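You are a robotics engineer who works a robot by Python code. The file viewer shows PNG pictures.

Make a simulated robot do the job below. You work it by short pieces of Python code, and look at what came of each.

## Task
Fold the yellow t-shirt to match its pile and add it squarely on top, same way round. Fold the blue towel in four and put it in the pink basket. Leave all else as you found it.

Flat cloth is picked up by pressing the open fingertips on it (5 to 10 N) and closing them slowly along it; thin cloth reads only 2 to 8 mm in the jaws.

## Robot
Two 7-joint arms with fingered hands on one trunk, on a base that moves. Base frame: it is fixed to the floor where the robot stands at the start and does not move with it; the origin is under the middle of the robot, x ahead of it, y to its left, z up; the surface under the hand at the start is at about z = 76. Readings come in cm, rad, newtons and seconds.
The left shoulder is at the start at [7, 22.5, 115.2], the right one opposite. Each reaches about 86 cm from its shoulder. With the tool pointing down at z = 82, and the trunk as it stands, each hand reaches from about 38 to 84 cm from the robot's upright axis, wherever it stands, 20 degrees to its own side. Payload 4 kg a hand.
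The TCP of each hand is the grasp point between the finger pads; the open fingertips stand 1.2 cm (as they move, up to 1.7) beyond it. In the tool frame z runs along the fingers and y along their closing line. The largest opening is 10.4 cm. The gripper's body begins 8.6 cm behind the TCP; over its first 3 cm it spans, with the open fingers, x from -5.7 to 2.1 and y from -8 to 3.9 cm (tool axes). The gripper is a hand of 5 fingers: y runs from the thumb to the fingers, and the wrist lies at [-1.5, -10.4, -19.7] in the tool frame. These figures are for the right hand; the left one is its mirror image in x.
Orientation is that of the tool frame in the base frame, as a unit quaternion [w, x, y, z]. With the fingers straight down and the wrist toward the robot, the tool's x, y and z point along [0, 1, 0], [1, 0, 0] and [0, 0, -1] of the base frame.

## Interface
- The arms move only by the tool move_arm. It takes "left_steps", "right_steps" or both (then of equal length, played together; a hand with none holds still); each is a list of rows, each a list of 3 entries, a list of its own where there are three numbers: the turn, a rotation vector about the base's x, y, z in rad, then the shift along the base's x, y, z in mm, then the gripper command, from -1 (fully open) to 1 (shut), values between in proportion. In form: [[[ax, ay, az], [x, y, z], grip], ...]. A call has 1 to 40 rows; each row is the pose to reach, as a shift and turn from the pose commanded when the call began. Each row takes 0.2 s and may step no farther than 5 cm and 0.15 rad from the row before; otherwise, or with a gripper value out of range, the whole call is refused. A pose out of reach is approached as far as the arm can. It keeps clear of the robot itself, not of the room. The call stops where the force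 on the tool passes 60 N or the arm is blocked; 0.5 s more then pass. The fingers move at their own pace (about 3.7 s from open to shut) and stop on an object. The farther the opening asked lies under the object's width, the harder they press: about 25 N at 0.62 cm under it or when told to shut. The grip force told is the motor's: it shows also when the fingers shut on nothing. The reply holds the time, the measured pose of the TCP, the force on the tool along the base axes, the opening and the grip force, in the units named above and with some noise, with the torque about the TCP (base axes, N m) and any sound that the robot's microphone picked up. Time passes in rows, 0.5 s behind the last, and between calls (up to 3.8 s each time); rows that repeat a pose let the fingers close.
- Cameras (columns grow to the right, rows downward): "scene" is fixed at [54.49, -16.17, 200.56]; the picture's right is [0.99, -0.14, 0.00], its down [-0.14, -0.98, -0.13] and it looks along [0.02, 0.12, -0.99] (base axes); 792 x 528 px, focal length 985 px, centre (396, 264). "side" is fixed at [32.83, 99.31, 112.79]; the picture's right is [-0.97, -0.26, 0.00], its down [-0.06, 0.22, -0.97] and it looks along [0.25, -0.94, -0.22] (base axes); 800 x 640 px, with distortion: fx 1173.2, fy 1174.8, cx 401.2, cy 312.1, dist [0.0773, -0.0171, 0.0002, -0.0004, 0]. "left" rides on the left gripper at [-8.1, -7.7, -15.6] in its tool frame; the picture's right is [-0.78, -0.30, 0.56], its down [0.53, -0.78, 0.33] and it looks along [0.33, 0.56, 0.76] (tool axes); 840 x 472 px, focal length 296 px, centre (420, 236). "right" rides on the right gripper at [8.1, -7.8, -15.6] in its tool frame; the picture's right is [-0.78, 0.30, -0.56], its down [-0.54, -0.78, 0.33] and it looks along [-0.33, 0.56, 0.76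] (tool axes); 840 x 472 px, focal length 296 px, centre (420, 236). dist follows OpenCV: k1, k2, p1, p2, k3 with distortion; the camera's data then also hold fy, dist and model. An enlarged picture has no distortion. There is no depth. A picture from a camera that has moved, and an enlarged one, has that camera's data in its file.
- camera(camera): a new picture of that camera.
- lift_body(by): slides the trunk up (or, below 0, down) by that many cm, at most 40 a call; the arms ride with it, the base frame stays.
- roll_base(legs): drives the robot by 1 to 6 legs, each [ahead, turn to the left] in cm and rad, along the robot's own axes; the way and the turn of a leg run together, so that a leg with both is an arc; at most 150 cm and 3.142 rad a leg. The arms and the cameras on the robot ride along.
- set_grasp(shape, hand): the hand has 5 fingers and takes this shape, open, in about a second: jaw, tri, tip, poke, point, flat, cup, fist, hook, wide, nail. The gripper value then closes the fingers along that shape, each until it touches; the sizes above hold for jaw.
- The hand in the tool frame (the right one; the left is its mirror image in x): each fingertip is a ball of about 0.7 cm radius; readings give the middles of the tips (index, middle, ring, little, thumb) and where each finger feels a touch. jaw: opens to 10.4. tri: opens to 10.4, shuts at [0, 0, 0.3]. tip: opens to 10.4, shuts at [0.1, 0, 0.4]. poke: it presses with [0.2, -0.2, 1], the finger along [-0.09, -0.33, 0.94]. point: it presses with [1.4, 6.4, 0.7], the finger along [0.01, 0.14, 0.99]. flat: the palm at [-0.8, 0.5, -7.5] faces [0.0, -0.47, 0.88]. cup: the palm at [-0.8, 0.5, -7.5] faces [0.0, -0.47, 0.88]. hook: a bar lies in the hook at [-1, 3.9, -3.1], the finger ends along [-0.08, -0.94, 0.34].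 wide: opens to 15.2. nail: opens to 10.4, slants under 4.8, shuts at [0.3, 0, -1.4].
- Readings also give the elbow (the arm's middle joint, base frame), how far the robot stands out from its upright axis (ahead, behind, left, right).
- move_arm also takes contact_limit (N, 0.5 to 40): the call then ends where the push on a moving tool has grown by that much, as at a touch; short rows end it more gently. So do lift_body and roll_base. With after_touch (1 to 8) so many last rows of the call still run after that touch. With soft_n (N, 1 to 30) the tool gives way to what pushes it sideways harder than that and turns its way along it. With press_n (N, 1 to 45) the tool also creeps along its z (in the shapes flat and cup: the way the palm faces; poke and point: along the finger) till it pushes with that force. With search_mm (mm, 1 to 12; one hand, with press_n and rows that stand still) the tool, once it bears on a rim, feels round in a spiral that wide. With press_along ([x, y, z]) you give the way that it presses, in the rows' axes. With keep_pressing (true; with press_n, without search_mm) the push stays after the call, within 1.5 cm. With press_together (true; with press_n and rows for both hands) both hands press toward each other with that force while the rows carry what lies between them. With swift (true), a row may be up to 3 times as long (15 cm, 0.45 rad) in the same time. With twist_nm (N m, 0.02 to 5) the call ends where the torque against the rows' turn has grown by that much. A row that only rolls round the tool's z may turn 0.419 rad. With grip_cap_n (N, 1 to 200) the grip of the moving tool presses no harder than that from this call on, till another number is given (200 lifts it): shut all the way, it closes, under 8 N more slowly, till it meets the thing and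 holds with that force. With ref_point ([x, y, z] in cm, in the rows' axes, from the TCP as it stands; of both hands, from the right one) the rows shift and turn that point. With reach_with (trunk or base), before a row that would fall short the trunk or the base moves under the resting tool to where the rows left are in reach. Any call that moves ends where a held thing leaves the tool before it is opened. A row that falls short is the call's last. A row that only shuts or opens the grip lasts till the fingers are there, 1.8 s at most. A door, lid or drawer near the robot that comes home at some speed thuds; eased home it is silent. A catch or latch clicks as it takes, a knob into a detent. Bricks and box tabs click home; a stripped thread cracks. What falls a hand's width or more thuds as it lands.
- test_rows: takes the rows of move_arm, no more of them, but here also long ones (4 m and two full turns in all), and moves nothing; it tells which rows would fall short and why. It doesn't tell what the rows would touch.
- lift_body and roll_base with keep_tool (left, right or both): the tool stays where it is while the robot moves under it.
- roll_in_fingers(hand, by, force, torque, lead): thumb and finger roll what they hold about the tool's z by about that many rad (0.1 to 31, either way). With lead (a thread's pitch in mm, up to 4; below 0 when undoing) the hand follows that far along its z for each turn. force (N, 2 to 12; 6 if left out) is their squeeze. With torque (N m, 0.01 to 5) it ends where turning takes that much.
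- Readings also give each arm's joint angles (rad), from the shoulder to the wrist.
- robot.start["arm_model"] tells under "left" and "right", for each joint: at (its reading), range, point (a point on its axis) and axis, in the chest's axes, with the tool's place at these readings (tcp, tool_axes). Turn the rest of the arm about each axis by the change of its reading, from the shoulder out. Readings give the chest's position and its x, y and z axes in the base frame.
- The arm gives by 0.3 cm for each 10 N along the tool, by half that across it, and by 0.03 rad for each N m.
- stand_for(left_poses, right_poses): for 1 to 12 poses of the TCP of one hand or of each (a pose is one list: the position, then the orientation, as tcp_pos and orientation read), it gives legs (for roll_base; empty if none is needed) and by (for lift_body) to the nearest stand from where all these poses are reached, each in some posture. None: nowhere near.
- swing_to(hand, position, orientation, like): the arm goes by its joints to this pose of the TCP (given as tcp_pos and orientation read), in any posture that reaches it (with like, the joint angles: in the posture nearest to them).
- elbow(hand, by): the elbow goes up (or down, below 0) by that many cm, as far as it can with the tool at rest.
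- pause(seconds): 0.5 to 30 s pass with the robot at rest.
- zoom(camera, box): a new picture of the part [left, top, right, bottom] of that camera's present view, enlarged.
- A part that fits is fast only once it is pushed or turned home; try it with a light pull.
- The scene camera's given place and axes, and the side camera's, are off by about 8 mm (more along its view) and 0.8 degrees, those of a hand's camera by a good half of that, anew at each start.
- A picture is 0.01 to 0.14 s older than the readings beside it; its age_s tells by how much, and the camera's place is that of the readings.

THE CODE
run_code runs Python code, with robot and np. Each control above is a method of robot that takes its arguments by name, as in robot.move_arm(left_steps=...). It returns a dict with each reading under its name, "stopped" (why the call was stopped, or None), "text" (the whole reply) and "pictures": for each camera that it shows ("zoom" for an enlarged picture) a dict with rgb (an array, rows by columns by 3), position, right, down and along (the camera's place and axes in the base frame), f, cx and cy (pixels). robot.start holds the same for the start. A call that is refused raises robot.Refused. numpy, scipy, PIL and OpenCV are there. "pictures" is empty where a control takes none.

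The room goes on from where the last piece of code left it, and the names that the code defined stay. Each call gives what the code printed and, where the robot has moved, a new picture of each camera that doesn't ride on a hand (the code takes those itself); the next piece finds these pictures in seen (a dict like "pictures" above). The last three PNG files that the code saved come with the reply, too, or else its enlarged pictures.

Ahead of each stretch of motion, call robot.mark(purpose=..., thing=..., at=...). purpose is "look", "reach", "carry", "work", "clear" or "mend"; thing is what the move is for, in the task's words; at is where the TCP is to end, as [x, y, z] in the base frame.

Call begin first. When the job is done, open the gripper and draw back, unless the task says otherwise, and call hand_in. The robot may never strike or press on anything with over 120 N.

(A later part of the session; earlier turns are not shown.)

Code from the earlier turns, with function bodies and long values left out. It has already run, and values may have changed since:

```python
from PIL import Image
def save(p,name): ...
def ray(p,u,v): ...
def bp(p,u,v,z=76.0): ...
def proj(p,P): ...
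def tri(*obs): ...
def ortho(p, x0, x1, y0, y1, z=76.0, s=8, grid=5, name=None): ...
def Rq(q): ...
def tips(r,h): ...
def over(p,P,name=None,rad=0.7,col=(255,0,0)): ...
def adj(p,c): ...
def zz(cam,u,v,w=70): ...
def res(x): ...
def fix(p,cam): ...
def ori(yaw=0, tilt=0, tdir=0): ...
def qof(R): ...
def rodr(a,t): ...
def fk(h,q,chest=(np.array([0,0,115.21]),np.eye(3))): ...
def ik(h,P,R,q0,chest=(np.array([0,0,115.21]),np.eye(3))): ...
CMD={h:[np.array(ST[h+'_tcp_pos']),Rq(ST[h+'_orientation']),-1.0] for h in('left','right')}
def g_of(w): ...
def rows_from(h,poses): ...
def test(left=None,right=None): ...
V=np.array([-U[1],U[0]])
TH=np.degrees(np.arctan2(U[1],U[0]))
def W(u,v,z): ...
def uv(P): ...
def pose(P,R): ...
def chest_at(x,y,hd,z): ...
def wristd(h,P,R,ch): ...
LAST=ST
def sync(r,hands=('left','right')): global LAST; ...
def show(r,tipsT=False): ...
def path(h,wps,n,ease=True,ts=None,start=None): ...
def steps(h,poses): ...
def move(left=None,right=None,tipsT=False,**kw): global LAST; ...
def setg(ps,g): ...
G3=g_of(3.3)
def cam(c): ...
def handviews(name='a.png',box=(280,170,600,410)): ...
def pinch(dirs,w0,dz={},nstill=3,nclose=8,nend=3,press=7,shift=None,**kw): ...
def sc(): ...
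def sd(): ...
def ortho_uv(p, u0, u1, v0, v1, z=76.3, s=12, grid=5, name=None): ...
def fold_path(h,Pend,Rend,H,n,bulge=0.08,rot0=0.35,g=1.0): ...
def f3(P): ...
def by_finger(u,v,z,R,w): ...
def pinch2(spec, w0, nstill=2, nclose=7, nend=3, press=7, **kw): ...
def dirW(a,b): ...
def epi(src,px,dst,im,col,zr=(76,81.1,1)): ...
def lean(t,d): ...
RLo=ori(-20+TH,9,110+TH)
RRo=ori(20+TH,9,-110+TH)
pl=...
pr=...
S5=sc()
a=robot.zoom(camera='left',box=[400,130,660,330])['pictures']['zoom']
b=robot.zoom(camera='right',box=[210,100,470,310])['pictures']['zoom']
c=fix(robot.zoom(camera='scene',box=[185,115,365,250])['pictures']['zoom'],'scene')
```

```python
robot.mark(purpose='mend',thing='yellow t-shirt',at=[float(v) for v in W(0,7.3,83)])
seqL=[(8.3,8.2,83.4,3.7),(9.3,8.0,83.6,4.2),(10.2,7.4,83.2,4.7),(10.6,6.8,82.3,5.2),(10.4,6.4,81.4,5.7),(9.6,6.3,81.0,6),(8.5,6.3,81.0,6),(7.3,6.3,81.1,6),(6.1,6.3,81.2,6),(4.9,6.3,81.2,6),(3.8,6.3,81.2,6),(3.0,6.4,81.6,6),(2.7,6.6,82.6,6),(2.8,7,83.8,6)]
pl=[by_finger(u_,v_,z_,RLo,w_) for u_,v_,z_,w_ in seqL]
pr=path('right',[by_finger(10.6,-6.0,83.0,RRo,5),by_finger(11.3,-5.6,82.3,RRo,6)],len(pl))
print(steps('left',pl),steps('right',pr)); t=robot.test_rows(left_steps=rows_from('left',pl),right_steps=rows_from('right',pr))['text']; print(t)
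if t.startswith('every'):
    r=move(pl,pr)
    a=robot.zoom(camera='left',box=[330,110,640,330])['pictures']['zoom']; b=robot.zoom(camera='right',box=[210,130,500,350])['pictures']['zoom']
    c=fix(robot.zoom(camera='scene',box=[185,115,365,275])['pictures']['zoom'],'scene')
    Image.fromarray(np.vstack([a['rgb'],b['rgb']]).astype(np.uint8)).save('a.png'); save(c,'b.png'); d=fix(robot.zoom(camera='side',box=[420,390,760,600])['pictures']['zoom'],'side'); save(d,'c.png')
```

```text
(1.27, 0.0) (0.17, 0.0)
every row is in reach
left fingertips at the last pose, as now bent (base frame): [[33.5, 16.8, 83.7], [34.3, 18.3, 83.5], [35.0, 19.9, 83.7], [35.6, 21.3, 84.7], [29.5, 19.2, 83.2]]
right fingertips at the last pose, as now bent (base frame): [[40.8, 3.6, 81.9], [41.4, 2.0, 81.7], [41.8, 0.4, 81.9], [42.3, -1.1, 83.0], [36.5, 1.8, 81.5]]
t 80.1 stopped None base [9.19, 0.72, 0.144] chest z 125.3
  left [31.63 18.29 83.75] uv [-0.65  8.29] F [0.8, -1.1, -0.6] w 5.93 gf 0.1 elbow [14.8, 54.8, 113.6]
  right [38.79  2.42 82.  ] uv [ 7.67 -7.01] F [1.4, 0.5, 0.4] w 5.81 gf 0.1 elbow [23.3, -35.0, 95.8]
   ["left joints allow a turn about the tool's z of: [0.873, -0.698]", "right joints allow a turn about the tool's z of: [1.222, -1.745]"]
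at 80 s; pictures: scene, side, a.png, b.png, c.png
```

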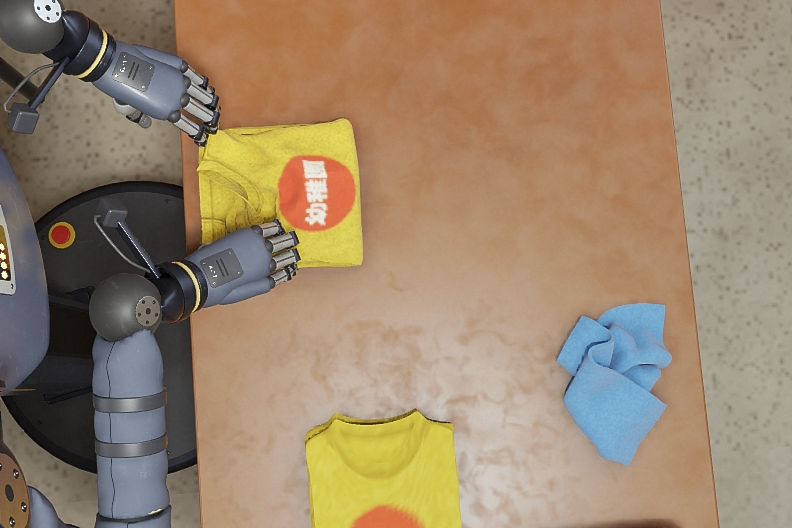

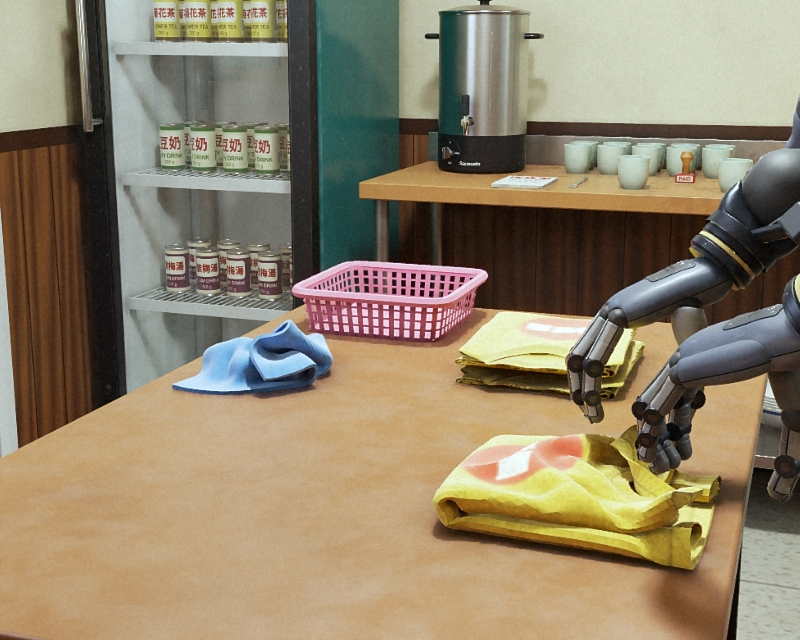

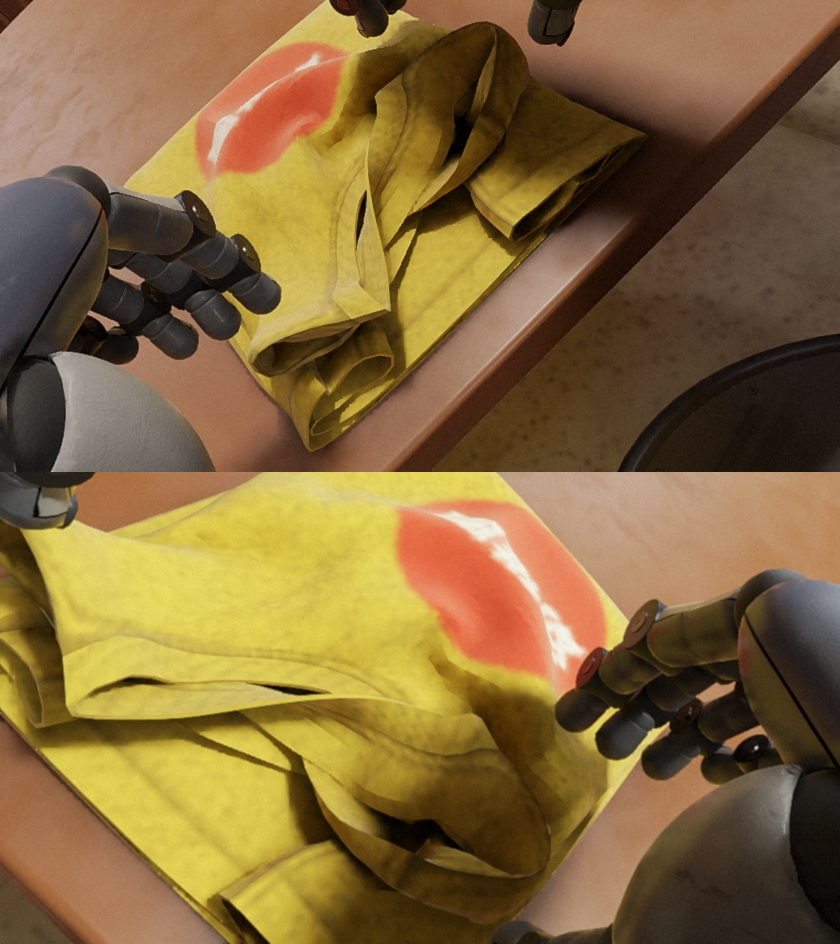

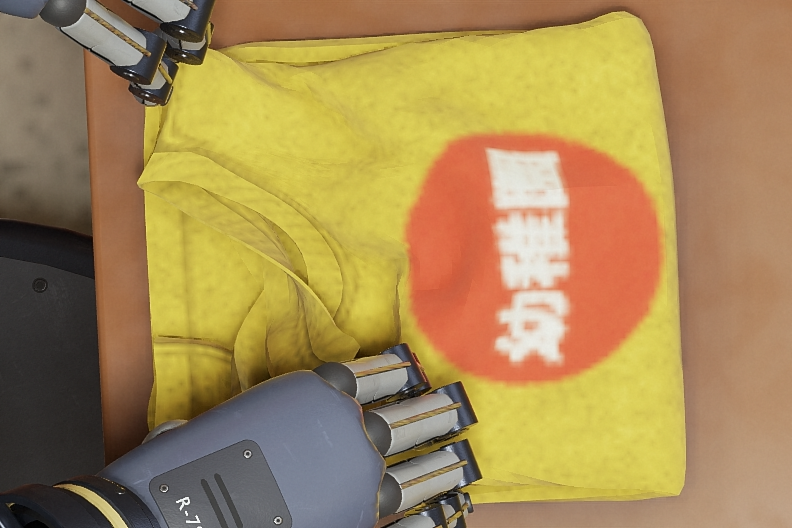

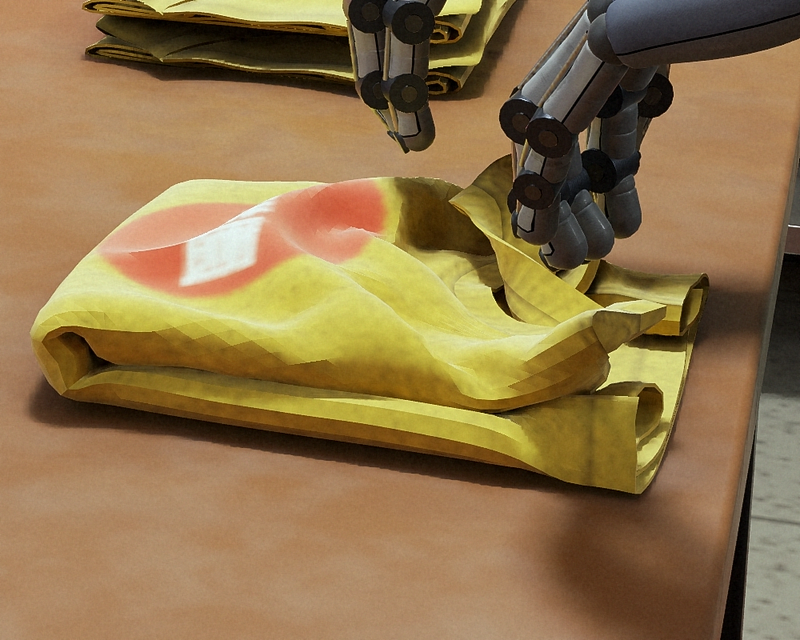

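```python
for nm,o in {'neckL':((a,390,310),(b,73,243),(c,138,183),(d,665,307)),'neckR':((a,375,97),(b,478,241),(c,358,345),(d,450,200)),'seamR':((a,408,68),(b,498,278)),
             'cornerR':((a,492,25),(b,545,400)),'bump':((a,345,60),(b,555,205),(d,385,178))}.items():
    X,e=tri(*o); print(nm,f3(X),e)
print([f3(t_) for t_ in tips(LAST,'right')])
```

```text
neckL [ 1.17  3.91 79.86] [0.14, 0.18, 0.11, 0.14]
neckR [ 9.33 -2.83 80.33] [0.36, 0.24, 0.17, 0.12]
seamR [ 9.09 -4.33 80.27] [0.04, 0.04]
cornerR [ 7.57 -8.06 79.77] [0.16, 0.16]
bump [12.04 -3.53 80.88] [0.42, 0.65, 0.42]
[array([10.97, -5.17, 82.  ]), array([11.53, -6.74, 81.85]), array([12.09, -8.35, 82.07]), array([12.67, -9.76, 83.14]), array([ 4.18, -8.21, 81.36])]
at 80 s; pictures: none, as the robot has not moved
```

```python
robot.mark(purpose='mend',thing='yellow t-shirt',at=[float(v) for v in W(0,-7.5,83)])
seqR=[(11.0,-5.3,81.6,6),(10.7,-5.0,80.7,6),(10.4,-4.9,80.0,6),(9.8,-4.9,79.8,6),(8.9,-4.9,80.0,6),(7.8,-5.0,80.4,6),(6.6,-5.1,80.8,6),(5.4,-5.3,80.9,6),(4.2,-5.5,80.8,6),(3.1,-5.7,80.7,6),(2.3,-5.9,81.0,6),(2.0,-6.2,82.0,6),(2.3,-6.8,83.4,6)]
pr=[by_finger(u_,v_,z_,RRo,w_) for u_,v_,z_,w_ in seqR]
pl=path('left',[(W(4,11,84),ori(-60+TH,8,90+TH),g_of(5)),(W(8,11,83.5),ori(-90+TH,8,90+TH),g_of(5))],len(pr))
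print(steps('left',pl),steps('right',pr)); t=robot.test_rows(left_steps=rows_from('left',pl),right_steps=rows_from('right',pr))['text']; print(t)
if t.startswith('every'):
    r=move(pl,pr)
    a=robot.zoom(camera='left',box=[330,130,700,400])['pictures']['zoom']; b=robot.zoom(camera='right',box=[210,130,500,350])['pictures']['zoom']
    c=fix(robot.zoom(camera='scene',box=[175,115,375,275])['pictures']['zoom'],'scene')
    Image.fromarray(np.vstack([a['rgb'],b['rgb']]).astype(np.uint8)).save('a.png'); ortho_uv(c,-5,25,-13,13,z=79,s=28,name='b.png'); d=fix(robot.zoom(camera='side',box=[420,390,760,600])['pictures']['zoom'],'side'); save(d,'c.png')
```

```text
(0.88, 0.119) (1.55, 0.0)
every row is in reach
left fingertips at the last pose, as now bent (base frame): [[39.6, 16.7, 83.6], [41.3, 16.6, 83.6], [43.0, 16.5, 84.0], [44.5, 16.3, 85.3], [40.8, 24.1, 82.6]]
right fingertips at the last pose, as now bent (base frame): [[33.1, 3.5, 83.2], [33.6, 1.9, 83.0], [34.0, 0.2, 83.1], [34.5, -1.3, 84.2], [26.1, 0.9, 82.4]]
t 84.5 stopped None base [9.19, 0.72, 0.144] chest z 125.25
  left [40.56 20.33 83.52] uv [ 8.1  10.98] F [0.9, 0.6, 0.7] w 5.11 gf 0.1 elbow [21.4, 53.0, 112.3]
  right [29.71  1.84 83.11] uv [-1.35 -8.26] F [1.1, 0.9, -1.4] w 5.81 gf 0.0 elbow [17.6, -35.7, 95.9]
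   ["left joints allow a turn about the tool's z of: [3.491, -0.524]", "right joints allow a turn about the tool's z of: [1.047, -4.189]"]
at 84 s; pictures: scene, side, a.png, b.png, c.png
```

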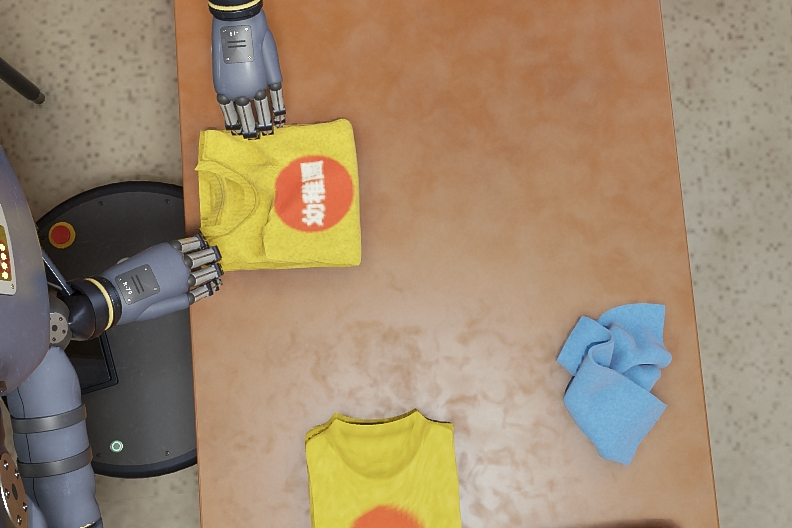

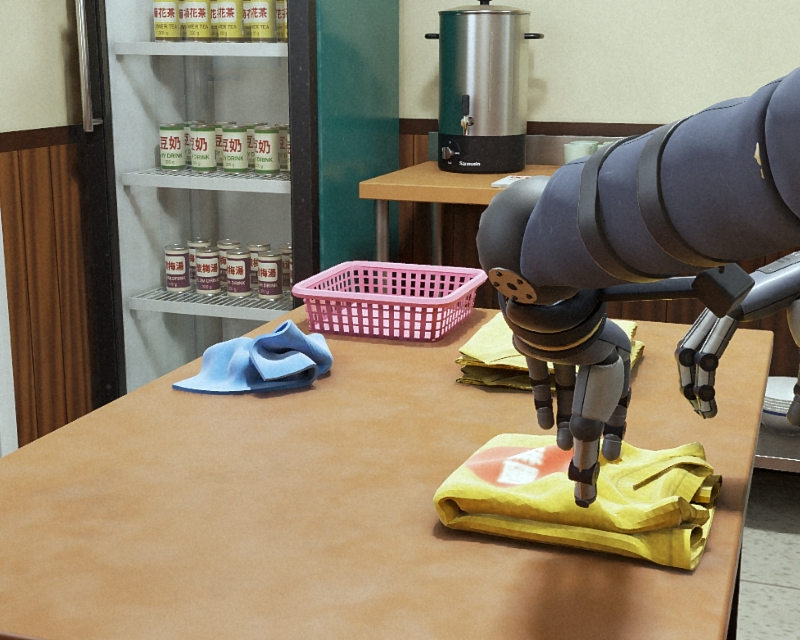

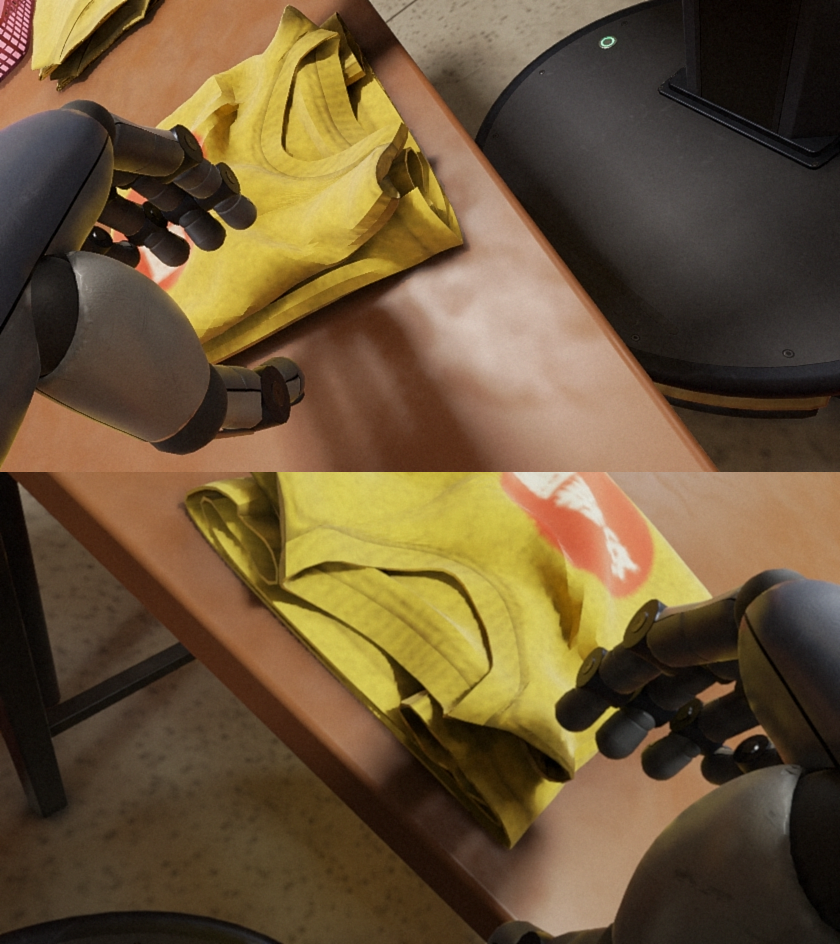

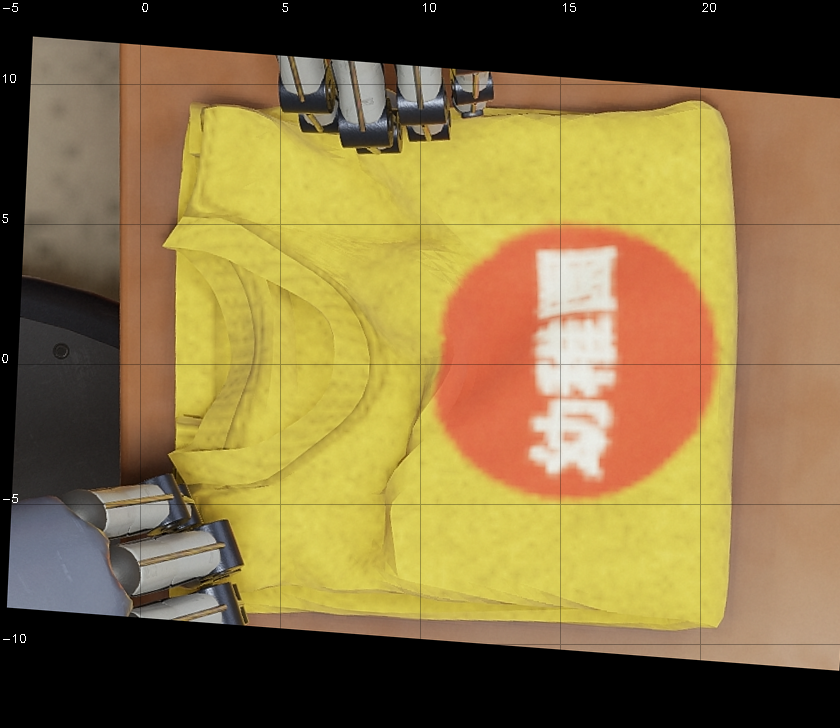

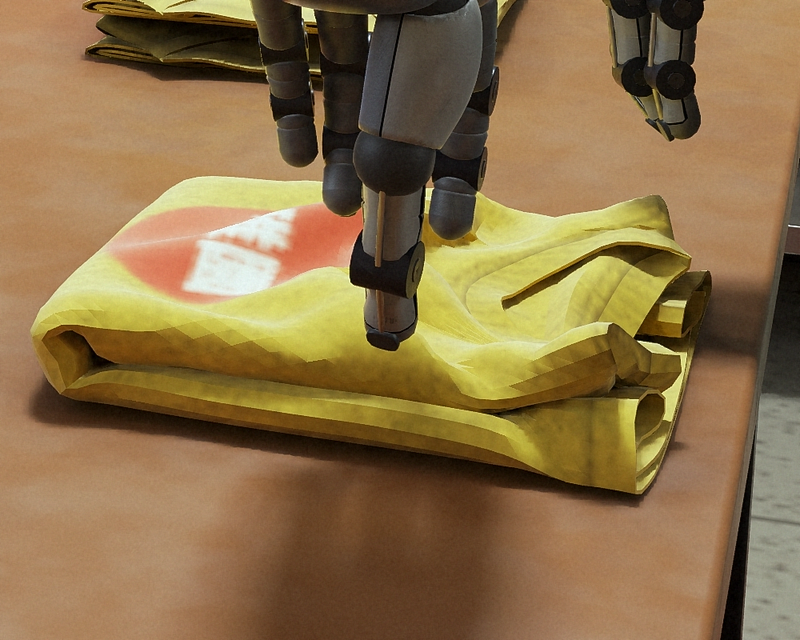

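```python
print(LAST['clock'],LAST['robot x, y, heading'])
S7=sc(); zp1=fix(robot.zoom(camera='scene',box=[280,390,490,528])['pictures']['zoom'],'scene')
ortho(zp1,36,66,-36,-15,z=78.8,s=25,grid=2,name='a.png')
zb_=fix(robot.zoom(camera='side',box=[280,240,500,360])['pictures']['zoom'],'side'); save(zb_,'b.png')
pl_=cam('left'); save(robot.zoom(camera='left',box=[230,30,470,200])['pictures']['zoom'],'c.png')
PC=np.array([50.7,-30.7]); PA=-93.0   # pile centre, direction collar -> fold
def side_pose(c,ang,h,du,dv,z,tilt,skew=0):
    a_=np.radians(ang); e1=np.array([np.cos(a_),np.sin(a_)]); e2=np.array([-e1[1],e1[0]]); s=1 if h=='left' else -1
    yaw=ang-s*(90-skew)
    return np.r_[c+e1*du+s*e2*dv,z], ori(yaw,tilt,yaw+180)
for (bx,by,hd,zc_) in((9,0.7,-60,115),(18,-3,-50,115),(18,-3,-65,115),(18,-5,-65,125),(20,-6,-70,120)):
    ch=chest_at(bx,by,hd,zc_); print('stand',bx,by,hd,zc_)
    for h in('left','right'):
      for sk in(0,15):
        k=side_pose(PC,PA,h,-1.5,6.6,81.3,30,sk)
        q,e=ik(h,*k,np.array(LAST[h+'_joint angles']) if h=='left' else np.array([0.2,0.5,-1.0,2.2,0.6,-0.8,-0.2]),ch); print(' ',h,sk,round(wristd(h,*k,ch)),q,round(e,2),fk(h,q,ch)[2][3].round(0))
```

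```text
84.5 [9.19, 0.72, 0.144]
stand 9 0.7 -60 115
  left 0 62 [ 1.06  0.59 -1.13  0.62  2.19 -1.98 -2.08] 0.0 [ 59.  -8. 102.]
  left 15 59 [ 0.94  0.77 -1.05  0.9   2.31 -1.7  -1.89] 0.0 [ 61.  -1. 101.]
  right 0 41 [ 0.26  0.12 -0.88  1.88  0.34 -0.78 -0.04] 0.0 [ -4. -26.  84.]
  right 15 40 [ 0.05 -0.06 -0.81  1.92 -0.1  -0.83  0.1 ] 0.0 [ -3. -18.  82.]
stand 18 -3 -50 115
  left 0 57 [ 0.99  0.55 -1.19  1.07  2.23 -1.75 -1.85] 0.0 [ 68.  -3. 100.]
  left 15 54 [ 0.9   0.69 -1.13  1.27  2.27 -1.49 -1.72] 0.0 [69.  2. 99.]
  right 0 30 [-0.13  0.36 -0.7   2.28  0.19 -0.77  0.  ] 0.0 [ -4. -27.  84.]
  right 15 30 [-0.36  0.1  -0.65  2.29 -0.19 -0.78  0.04] 0.0 [ -3. -16.  84.]
stand 18 -3 -65 115
  left 0 52 [ 0.82  0.97 -1.11  1.36  2.36 -1.6  -1.87] 0.0 [ 72.  -3. 102.]
  left 15 49 [ 0.7   1.1  -1.06  1.51  2.44 -1.33 -1.8 ] 0.0 [ 72.   2. 103.]
  right 0 35 [ 0.1   0.26 -0.92  2.13  0.33 -0.8  -0.07] 0.0 [ -4. -26.  83.]
  right 15 34 [-0.15  0.08 -0.86  2.16 -0.09 -0.83  0.02] 0.0 [ -2. -16.  82.]
stand 18 -5 -65 125
  left 0 56 [ 0.69  0.86 -1.14  1.14  2.28 -1.59 -2.09] 0.0 [ 69.  -6. 108.]
  left 15 53 [ 0.55  0.98 -1.06  1.29  2.39 -1.34 -2.02] 0.0 [ 70.  -1. 109.]
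  right 0 41 [-0.02  0.26 -0.95  1.87  0.34 -0.49 -0.22] 0.0 [ -5. -24.  93.]
  right 15 41 [-0.31  0.04 -0.77  1.89 -0.02 -0.47 -0.18] 0.0 [ -3. -13.  93.]
stand 20 -6 -70 120
  left 0 50 [ 0.63  1.12 -1.13  1.47  2.4  -1.45 -2.02] 0.0 [ 74.  -5. 108.]
  left 15 48 [ 0.51  1.24 -1.1   1.59  2.54 -1.19 -2.01] 0.0 [ 75.  -1. 110.]
  right 0 37 [ 0.01  0.27 -1.01  2.03  0.33 -0.65 -0.18] 0.0 [ -5. -24.  88.]
  right 15 37 [-0.28  0.09 -0.89  2.05 -0.06 -0.64 -0.11] 0.0 [ -3. -13.  88.]
at 84 s; pictures: a.png, b.png, c.png
```

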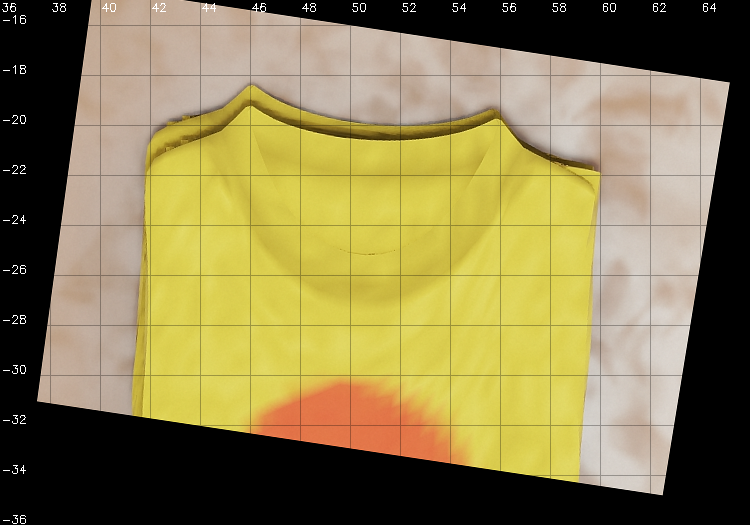

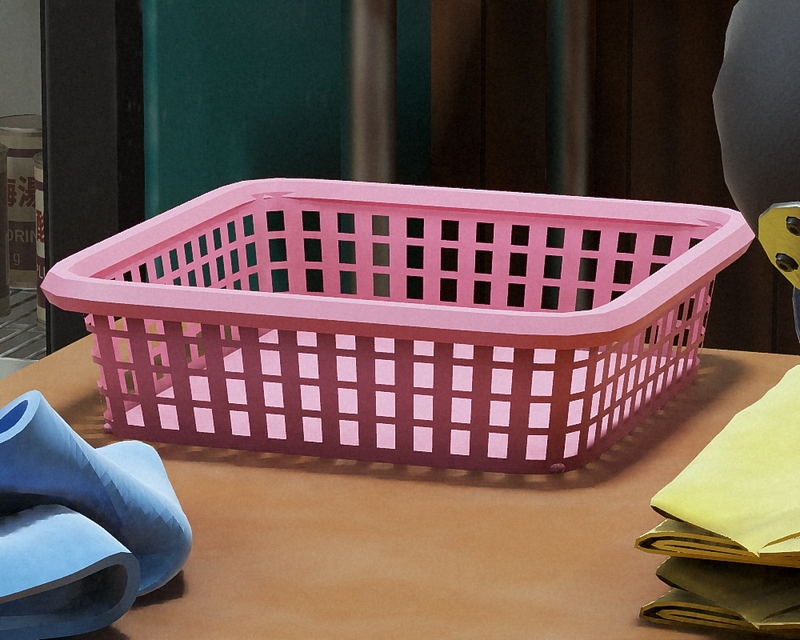

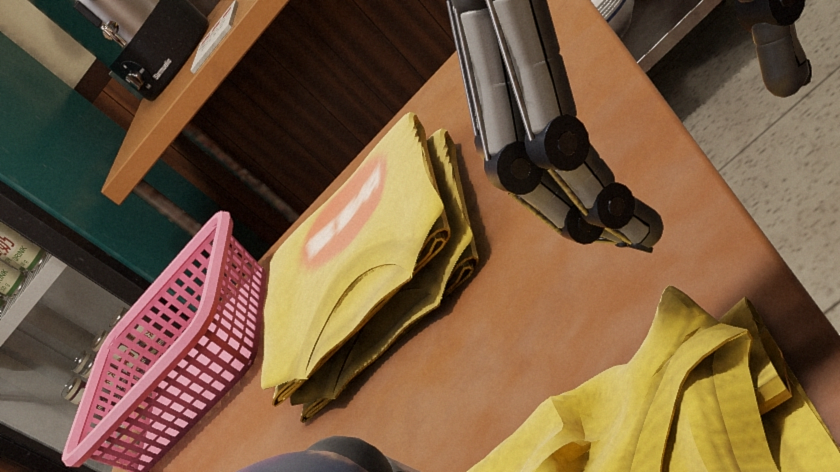

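```python
robot.mark(purpose='reach',thing='yellow t-shirt',at=[float(v) for v in W(9.7,-7.9,77.7)])
def by_FT(h,u,Fv,Fz,Tv,Tz,shut=False):
    s=1 if h=='left' else -1
    d=np.hypot(Tv-Fv,Fz-Tz); t=np.degrees(np.arctan2(Fz-Tz,Tv-Fv)); R=ori(-s*90+TH,t,s*90+TH)
    mid=W(u,s*(Fv+Tv)/2,(Fz+Tz)/2)
    return (mid-R.apply([0,0,0.35]),R,1.0 if shut else g_of(d-1.42))
UG=9.7
pl=path('left',[by_FT('left',UG,5.4,82.6,10.7,81.5),by_FT('left',UG,5.3,79,10.6,77.9),by_FT('left',UG,5.3,77.9,10.6,76.75)],17,ts=[.55,.85,1])
pr=path('right',[(W(4,-10,84.3),ori(55+TH,10,-100+TH),g_of(4.5)),by_FT('right',UG,5.2,82.6,10.7,81.5),by_FT('right',UG,5.1,79,10.6,77.9),by_FT('right',UG,5.1,77.9,10.6,76.8)],17,ts=[.3,.62,.87,1])
print(steps('left',pl),steps('right',pr)); t=robot.test_rows(left_steps=rows_from('left',pl),right_steps=rows_from('right',pr))['text']; print(t)
if t.startswith('every'):
    r=move(pl,pr)
    for h in('left','right'): print([f3(t_) for t_ in tips(r,h)])
    handviews(box=(250,130,700,440)); save(robot.zoom(camera='side',box=[420,390,760,600])['pictures']['zoom'],'c.png')
```

```text
(1.02, 0.009) (1.89, 0.143)
every row is in reach
left fingertips at the last pose, as now bent (base frame): [[41.1, 14.0, 77.9], [42.8, 14.0, 77.9], [44.5, 13.8, 78.2], [45.9, 13.8, 79.6], [42.2, 20.5, 76.6]]
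right fingertips at the last pose, as now bent (base frame): [[40.3, 5.0, 77.7], [41.9, 4.9, 77.7], [43.6, 4.6, 78.1], [45.0, 4.5, 79.3], [40.3, -2.4, 76.4]]
t 88.1 stopped None base [9.19, 0.72, 0.144] chest z 125.25
  left [41.93 17.25 77.8 ] uv [9.7  8.01] F [0.6, 1.2, 4.7] w 4.02 gf 0.1 elbow [23.1, 49.9, 107.7]
  right [40.52  1.27 77.78] uv [ 9.48 -8.03] F [1.3, -0.9, 10.8] w 4.33 gf 0.1 elbow [39.2, -40.9, 108.4]
   ["left joints allow a turn about the tool's z of: [3.491, -0.524]", "right joints allow a turn about the tool's z of: [2.443, -0.524]"]
[array([ 9.22,  5.34, 77.93]), array([10.77,  5.24, 77.96]), array([12.45,  5.22, 78.36]), array([13.98,  5.41, 79.65]), array([ 9.76, 10.63, 76.96])]
[array([ 8.93, -5.23, 77.89]), array([10.55, -5.11, 77.98]), array([12.28, -5.17, 78.39]), array([13.76, -5.22, 79.55]), array([  9.46, -10.77,  76.97])]
at 89 s; pictures: scene, side, a.png, c.png
```

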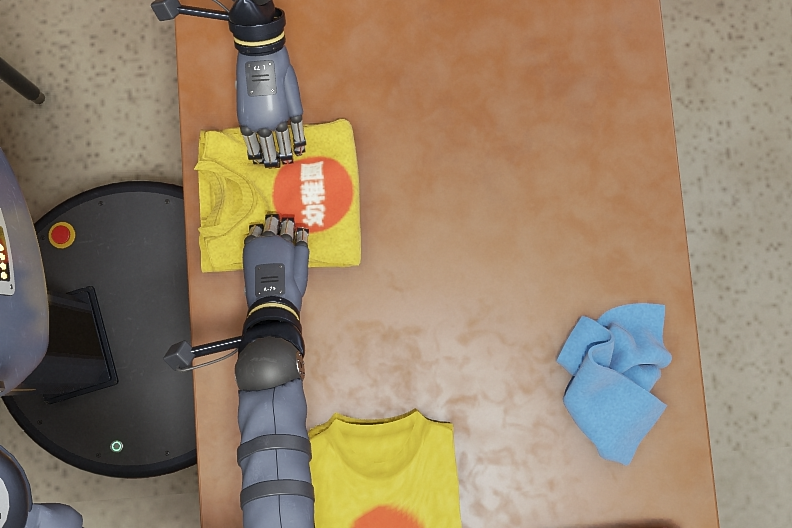

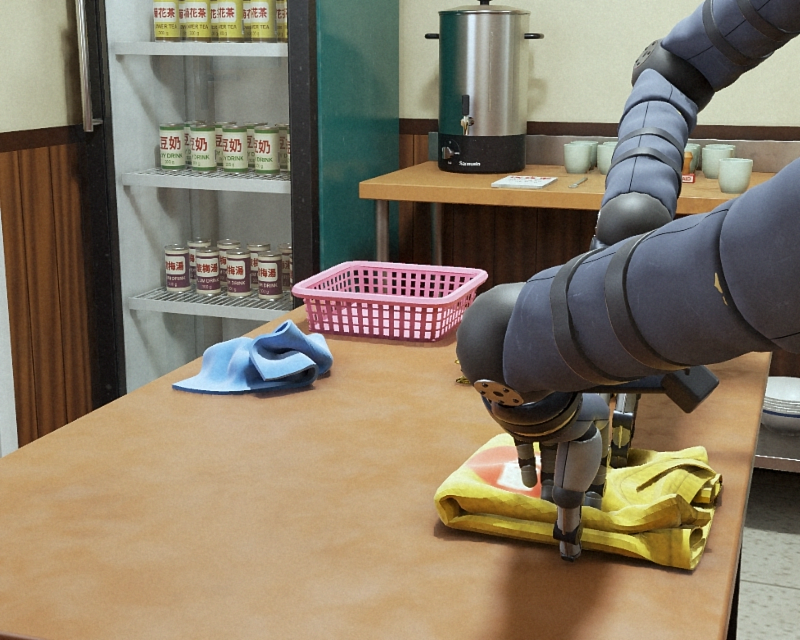

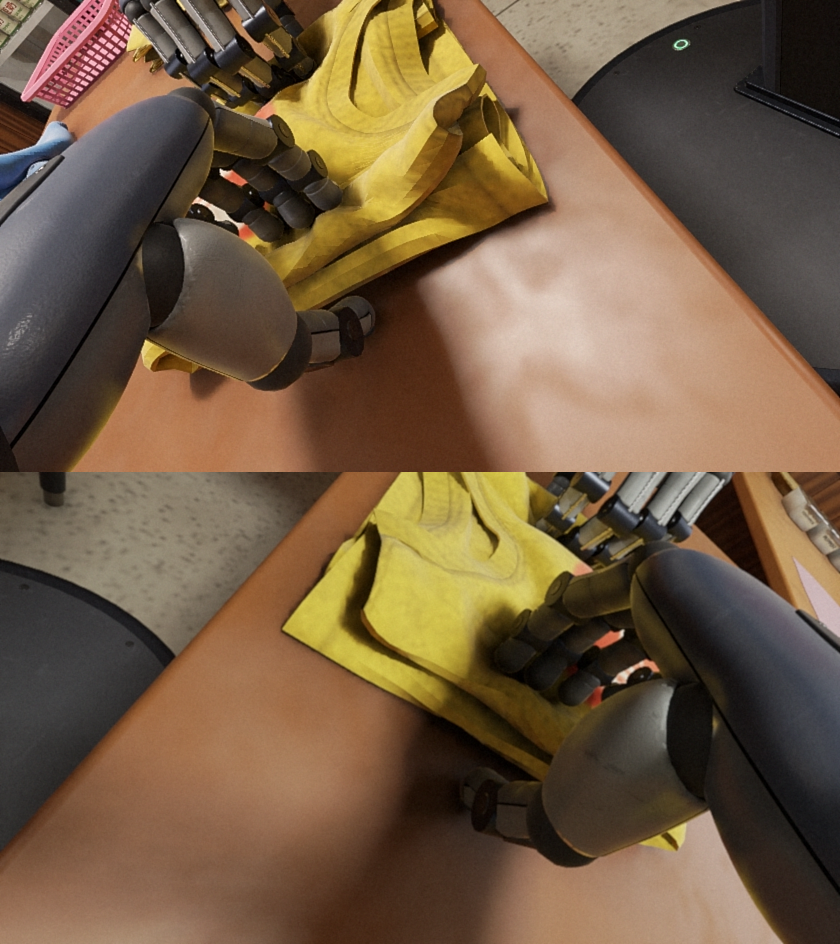

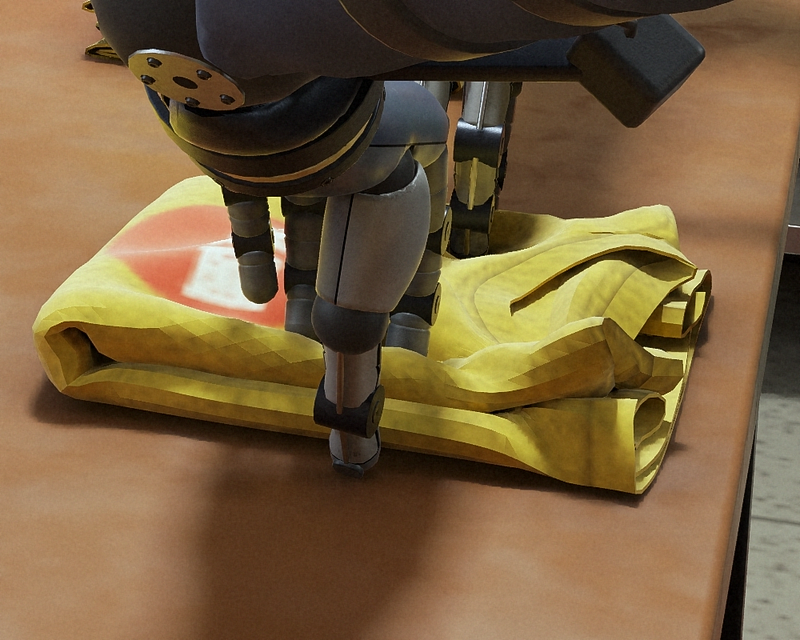

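```python
def scoop(h,Fv,Fz,Tz):
    ps=[by_FT(h,UG,Fv+0.3*s,Fz,10.6-3.1*s,Tz) for s in np.linspace(0,1,10)[1:]]
    return ps+[(ps[-1][0],ps[-1][1],g) for g in(0.92,1,1,1)]
pl=scoop('left',5.3,77.95,76.8); pr=scoop('right',5.1,78.05,76.9)
print(steps('left',pl),steps('right',pr))
r=move(pl,pr,grip_cap_n=15,tipsT=True)
for h in('left','right'): print([f3(t_) for t_ in tips(r,h)])
handviews(box=(250,130,700,440)); save(robot.zoom(camera='side',box=[420,390,760,600])['pictures']['zoom'],'c.png')
```

```text
(0.16, 0.077) (0.19, 0.066)
t 91.9 stopped None base [9.19, 0.72, 0.144] chest z 125.22
  left [41.9  15.99 77.72] uv [9.76 6.75] F [0.2, 0.8, 1.2] w 1.17 gf 15.3 elbow [20.9, 48.0, 104.1]
    tips [[-0.45, 1.42, 0.41], [0.96, 1.34, 0.31], [2.86, 0.92, 0.04], [4.21, 1.12, -1.32], [-0.28, -0.37, -0.03]]
  right [40.68  2.5  77.55] uv [ 9.54 -6.79] F [0.5, -0.2, 2.3] w 0.86 gf 15.2 elbow [37.3, -41.7, 107.3]
    tips [[0.58, 1.27, 0.35], [-1.17, 1.17, 0.39], [-2.82, 0.84, 0.09], [-4.3, 0.94, -1.21], [0.18, -0.38, -0.06]]
   ["left joints allow a turn about the tool's z of: [2.094, -1.745]", "right joints allow a turn about the tool's z of: [1.396, -4.189]"]
[array([ 9.31,  5.33, 78.11]), array([10.72,  5.45, 78.15]), array([12.62,  5.95, 78.16]), array([13.97,  6.49, 79.43]), array([ 9.48,  7.09, 77.55])]
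[array([ 8.96, -5.51, 77.85]), array([10.71, -5.57, 77.76]), array([12.36, -6.01, 77.87]), array([13.84, -6.54, 79.06]), array([ 9.36, -7.15, 77.42])]
at 92 s; pictures: scene, side, a.png, c.png
```

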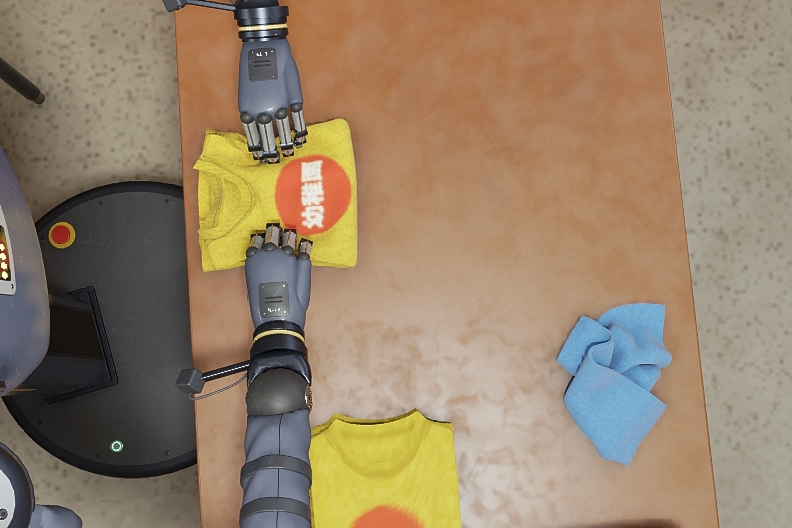

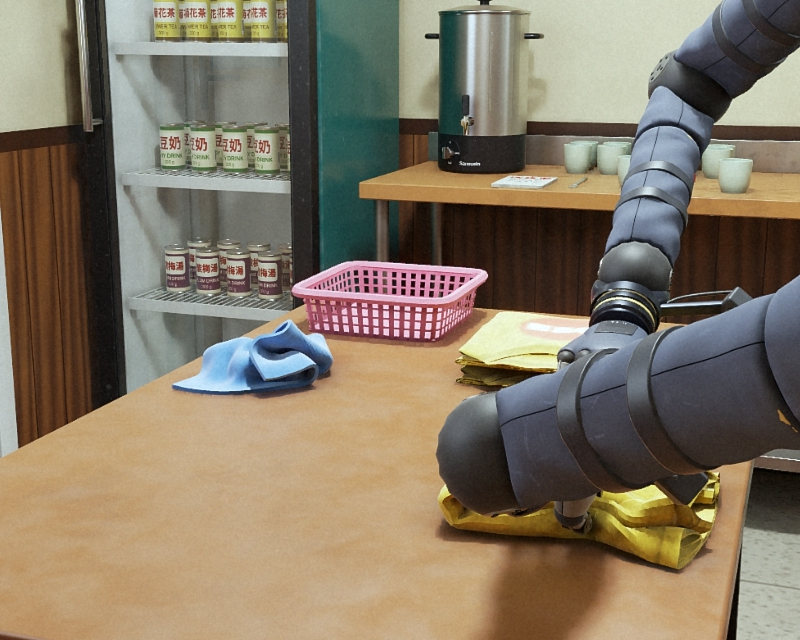

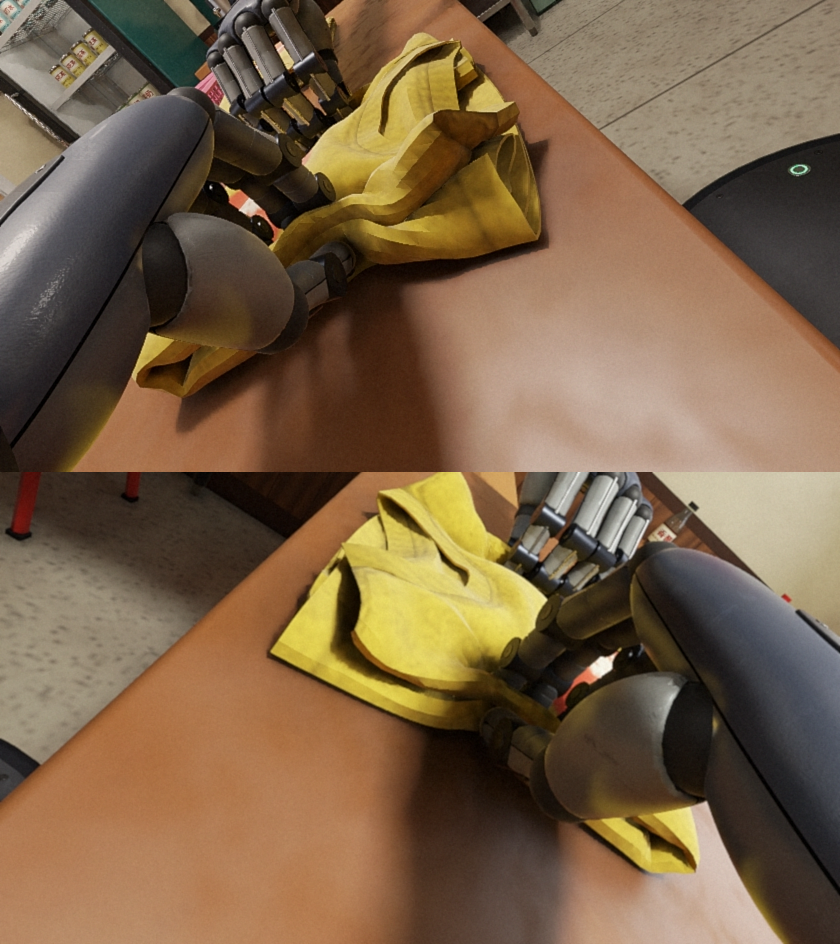

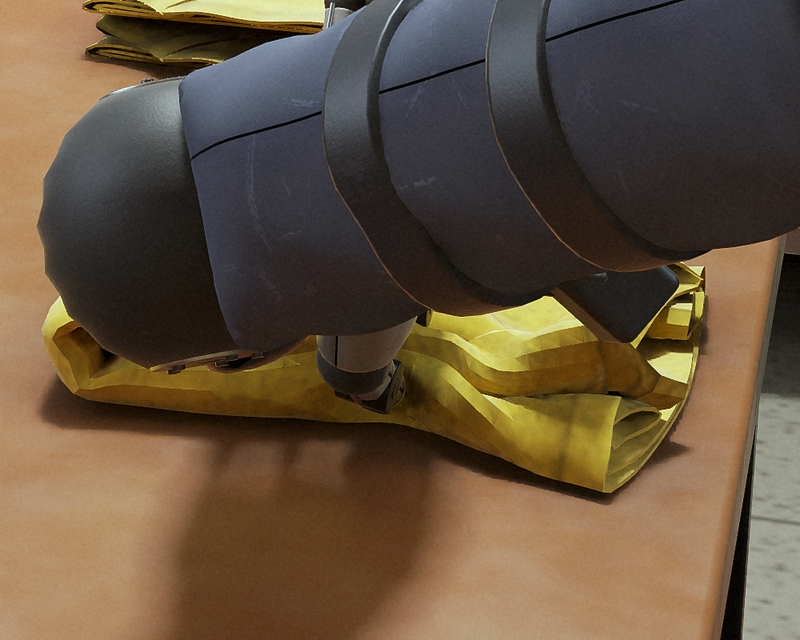

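```python
robot.mark(purpose='carry',thing='yellow t-shirt',at=[44.0,-29.0,81.5])
def shift(h,d,n,g=None,dR=None):
    P,R,g0=CMD[h]; return path(h,[(P+np.array(d),R if dR is None else dR*R,g0 if g is None else g)],n)
pl=shift('left',np.r_[0.3*V,8.5],10); pr=shift('right',np.r_[-0.3*V,8.5],10)
r=move(pl,pr)
handviews(box=(200,110,700,472)); save(robot.zoom(camera='side',box=[400,330,780,600])['pictures']['zoom'],'c.png')
```

```text
t 94.5 stopped None base [9.19, 0.72, 0.144] chest z 125.24
  left [41.89 16.25 86.14] uv [9.73 7.01] F [0.4, -0.9, 0.6] w 1.13 gf 14.9 elbow [20.3, 51.2, 108.1]
  right [40.63  2.18 85.98] uv [ 9.52 -7.11] F [-0.7, 0.7, -1.2] w 0.82 gf 14.8 elbow [37.5, -44.5, 111.4]
   ["left joints allow a turn about the tool's z of: [2.269, -0.873]", "right joints allow a turn about the tool's z of: [1.92, -4.363]"]
at 95 s; pictures: scene, side, a.png, c.png
```

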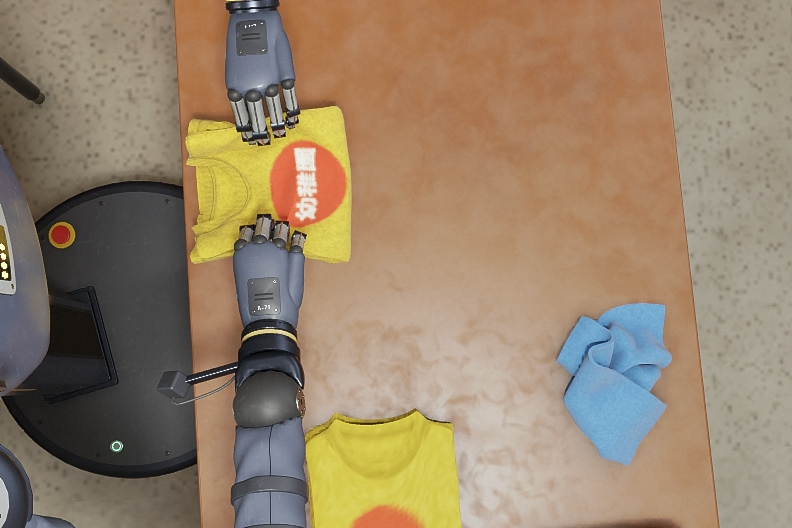

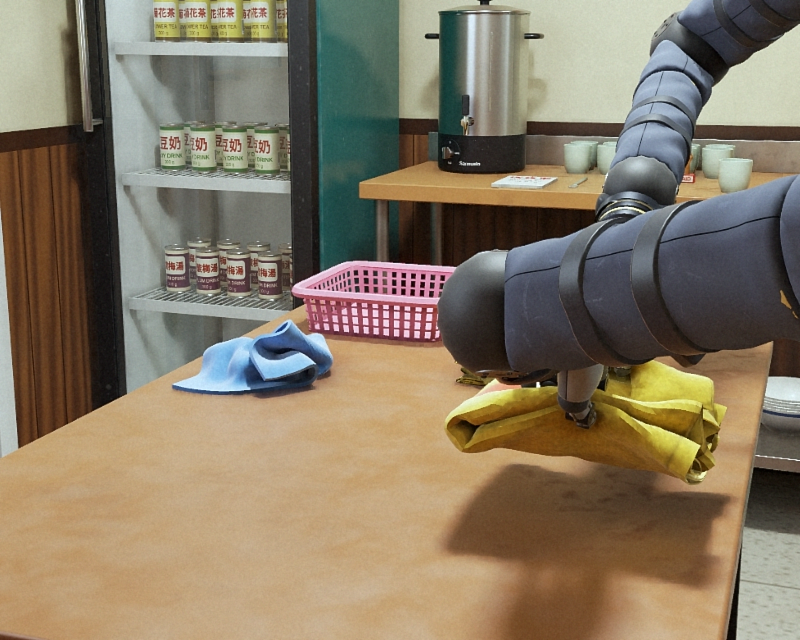

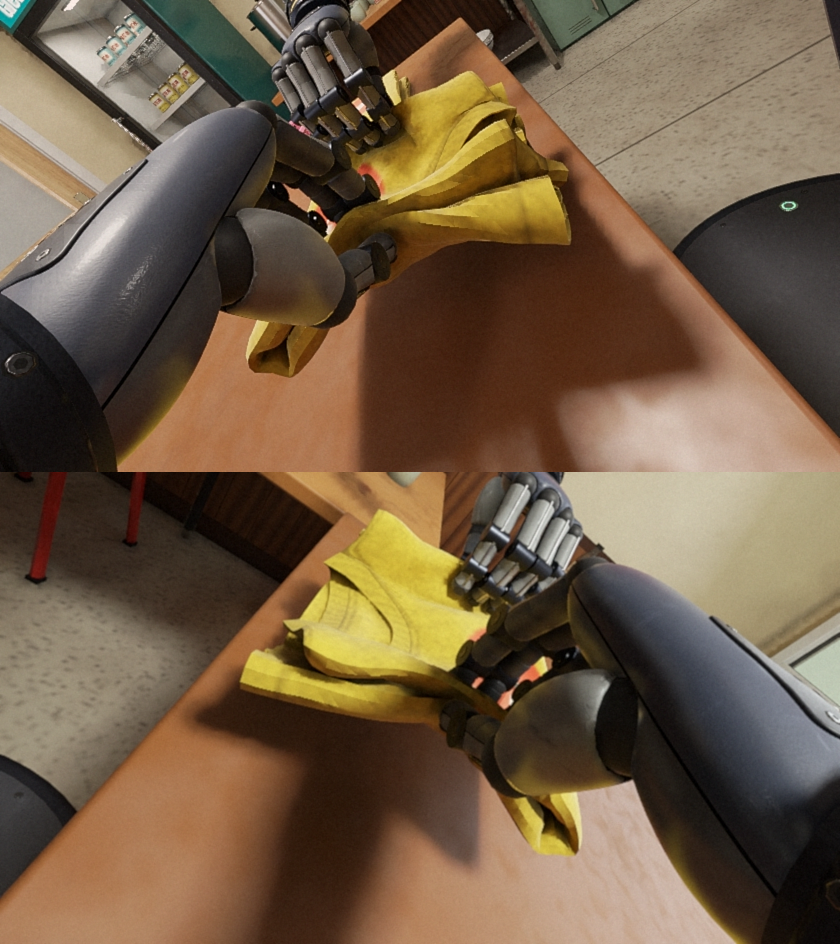

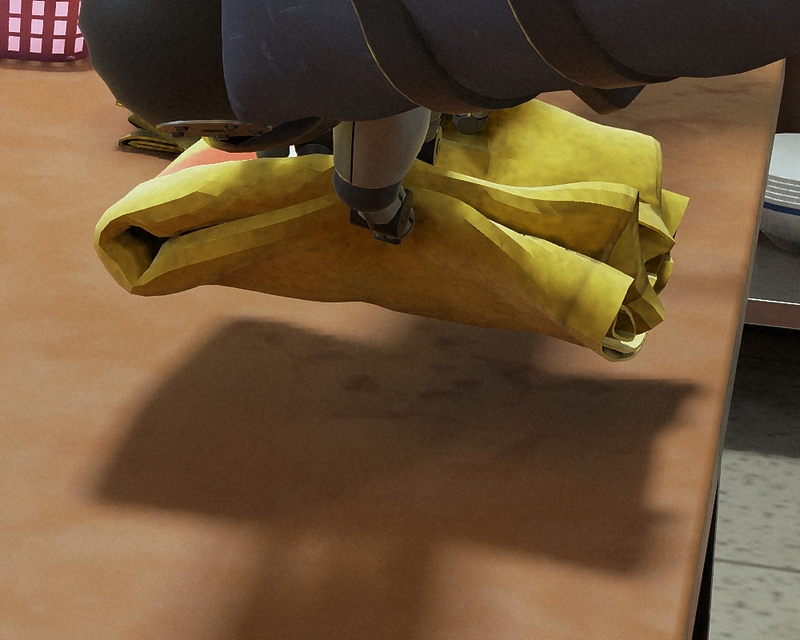

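```python
D8=fix(seen['side'],'side'); d=ray(D8,692,483); o=D8['position']; print(o+d*(10.3-o[1])/d[1])
pl=shift('left',np.r_[0.2*V,3.5],4); pr=shift('right',np.r_[-0.2*V,3.5],4)
r=move(pl,pr)
PK0={h:(np.array(r[h+'_tcp_pos']),Rq(r[h+'_orientation'])) for h in('left','right')}; hd0=r['robot x, y, heading'][2]
r=robot.roll_base(legs=[[10.5,-1.22]]); sync(r); show(r)
handviews(box=(200,110,700,472));
```

```text
[33.98 10.3  79.14]
t 96.5 stopped None base [9.19, 0.72, 0.144] chest z 125.24
  left [41.9  16.53 89.62] uv [9.72 7.29] F [0.6, -1.8, 0.7] w 1.13 gf 14.9 elbow [20.2, 52.3, 110.0]
  right [40.61  2.07 89.52] uv [ 9.51 -7.22] F [0.7, 1.1, -1.4] w 0.82 gf 15.0 elbow [37.7, -45.3, 113.4]
   ["left joints allow a turn about the tool's z of: [2.443, -0.698]", "right joints allow a turn about the tool's z of: [1.396, -3.142]"]
t 100.4 stopped None base [17.92, -3.75, -1.082] chest z 125.24
  left [ 44.14 -29.32  89.63] uv [ 15.36 -38.26] F [-1.4, -1.1, 0.9] w 1.09 gf 14.7 elbow [70.3, 3.3, 110.0]
  right [ 30.17 -33.08  89.49] uv [  1.7  -43.05] F [1.2, 1.0, -0.6] w 0.66 gf 15.1 elbow [-15.3, -46.6, 113.4]
at 100 s; pictures: scene, side, a.png
```

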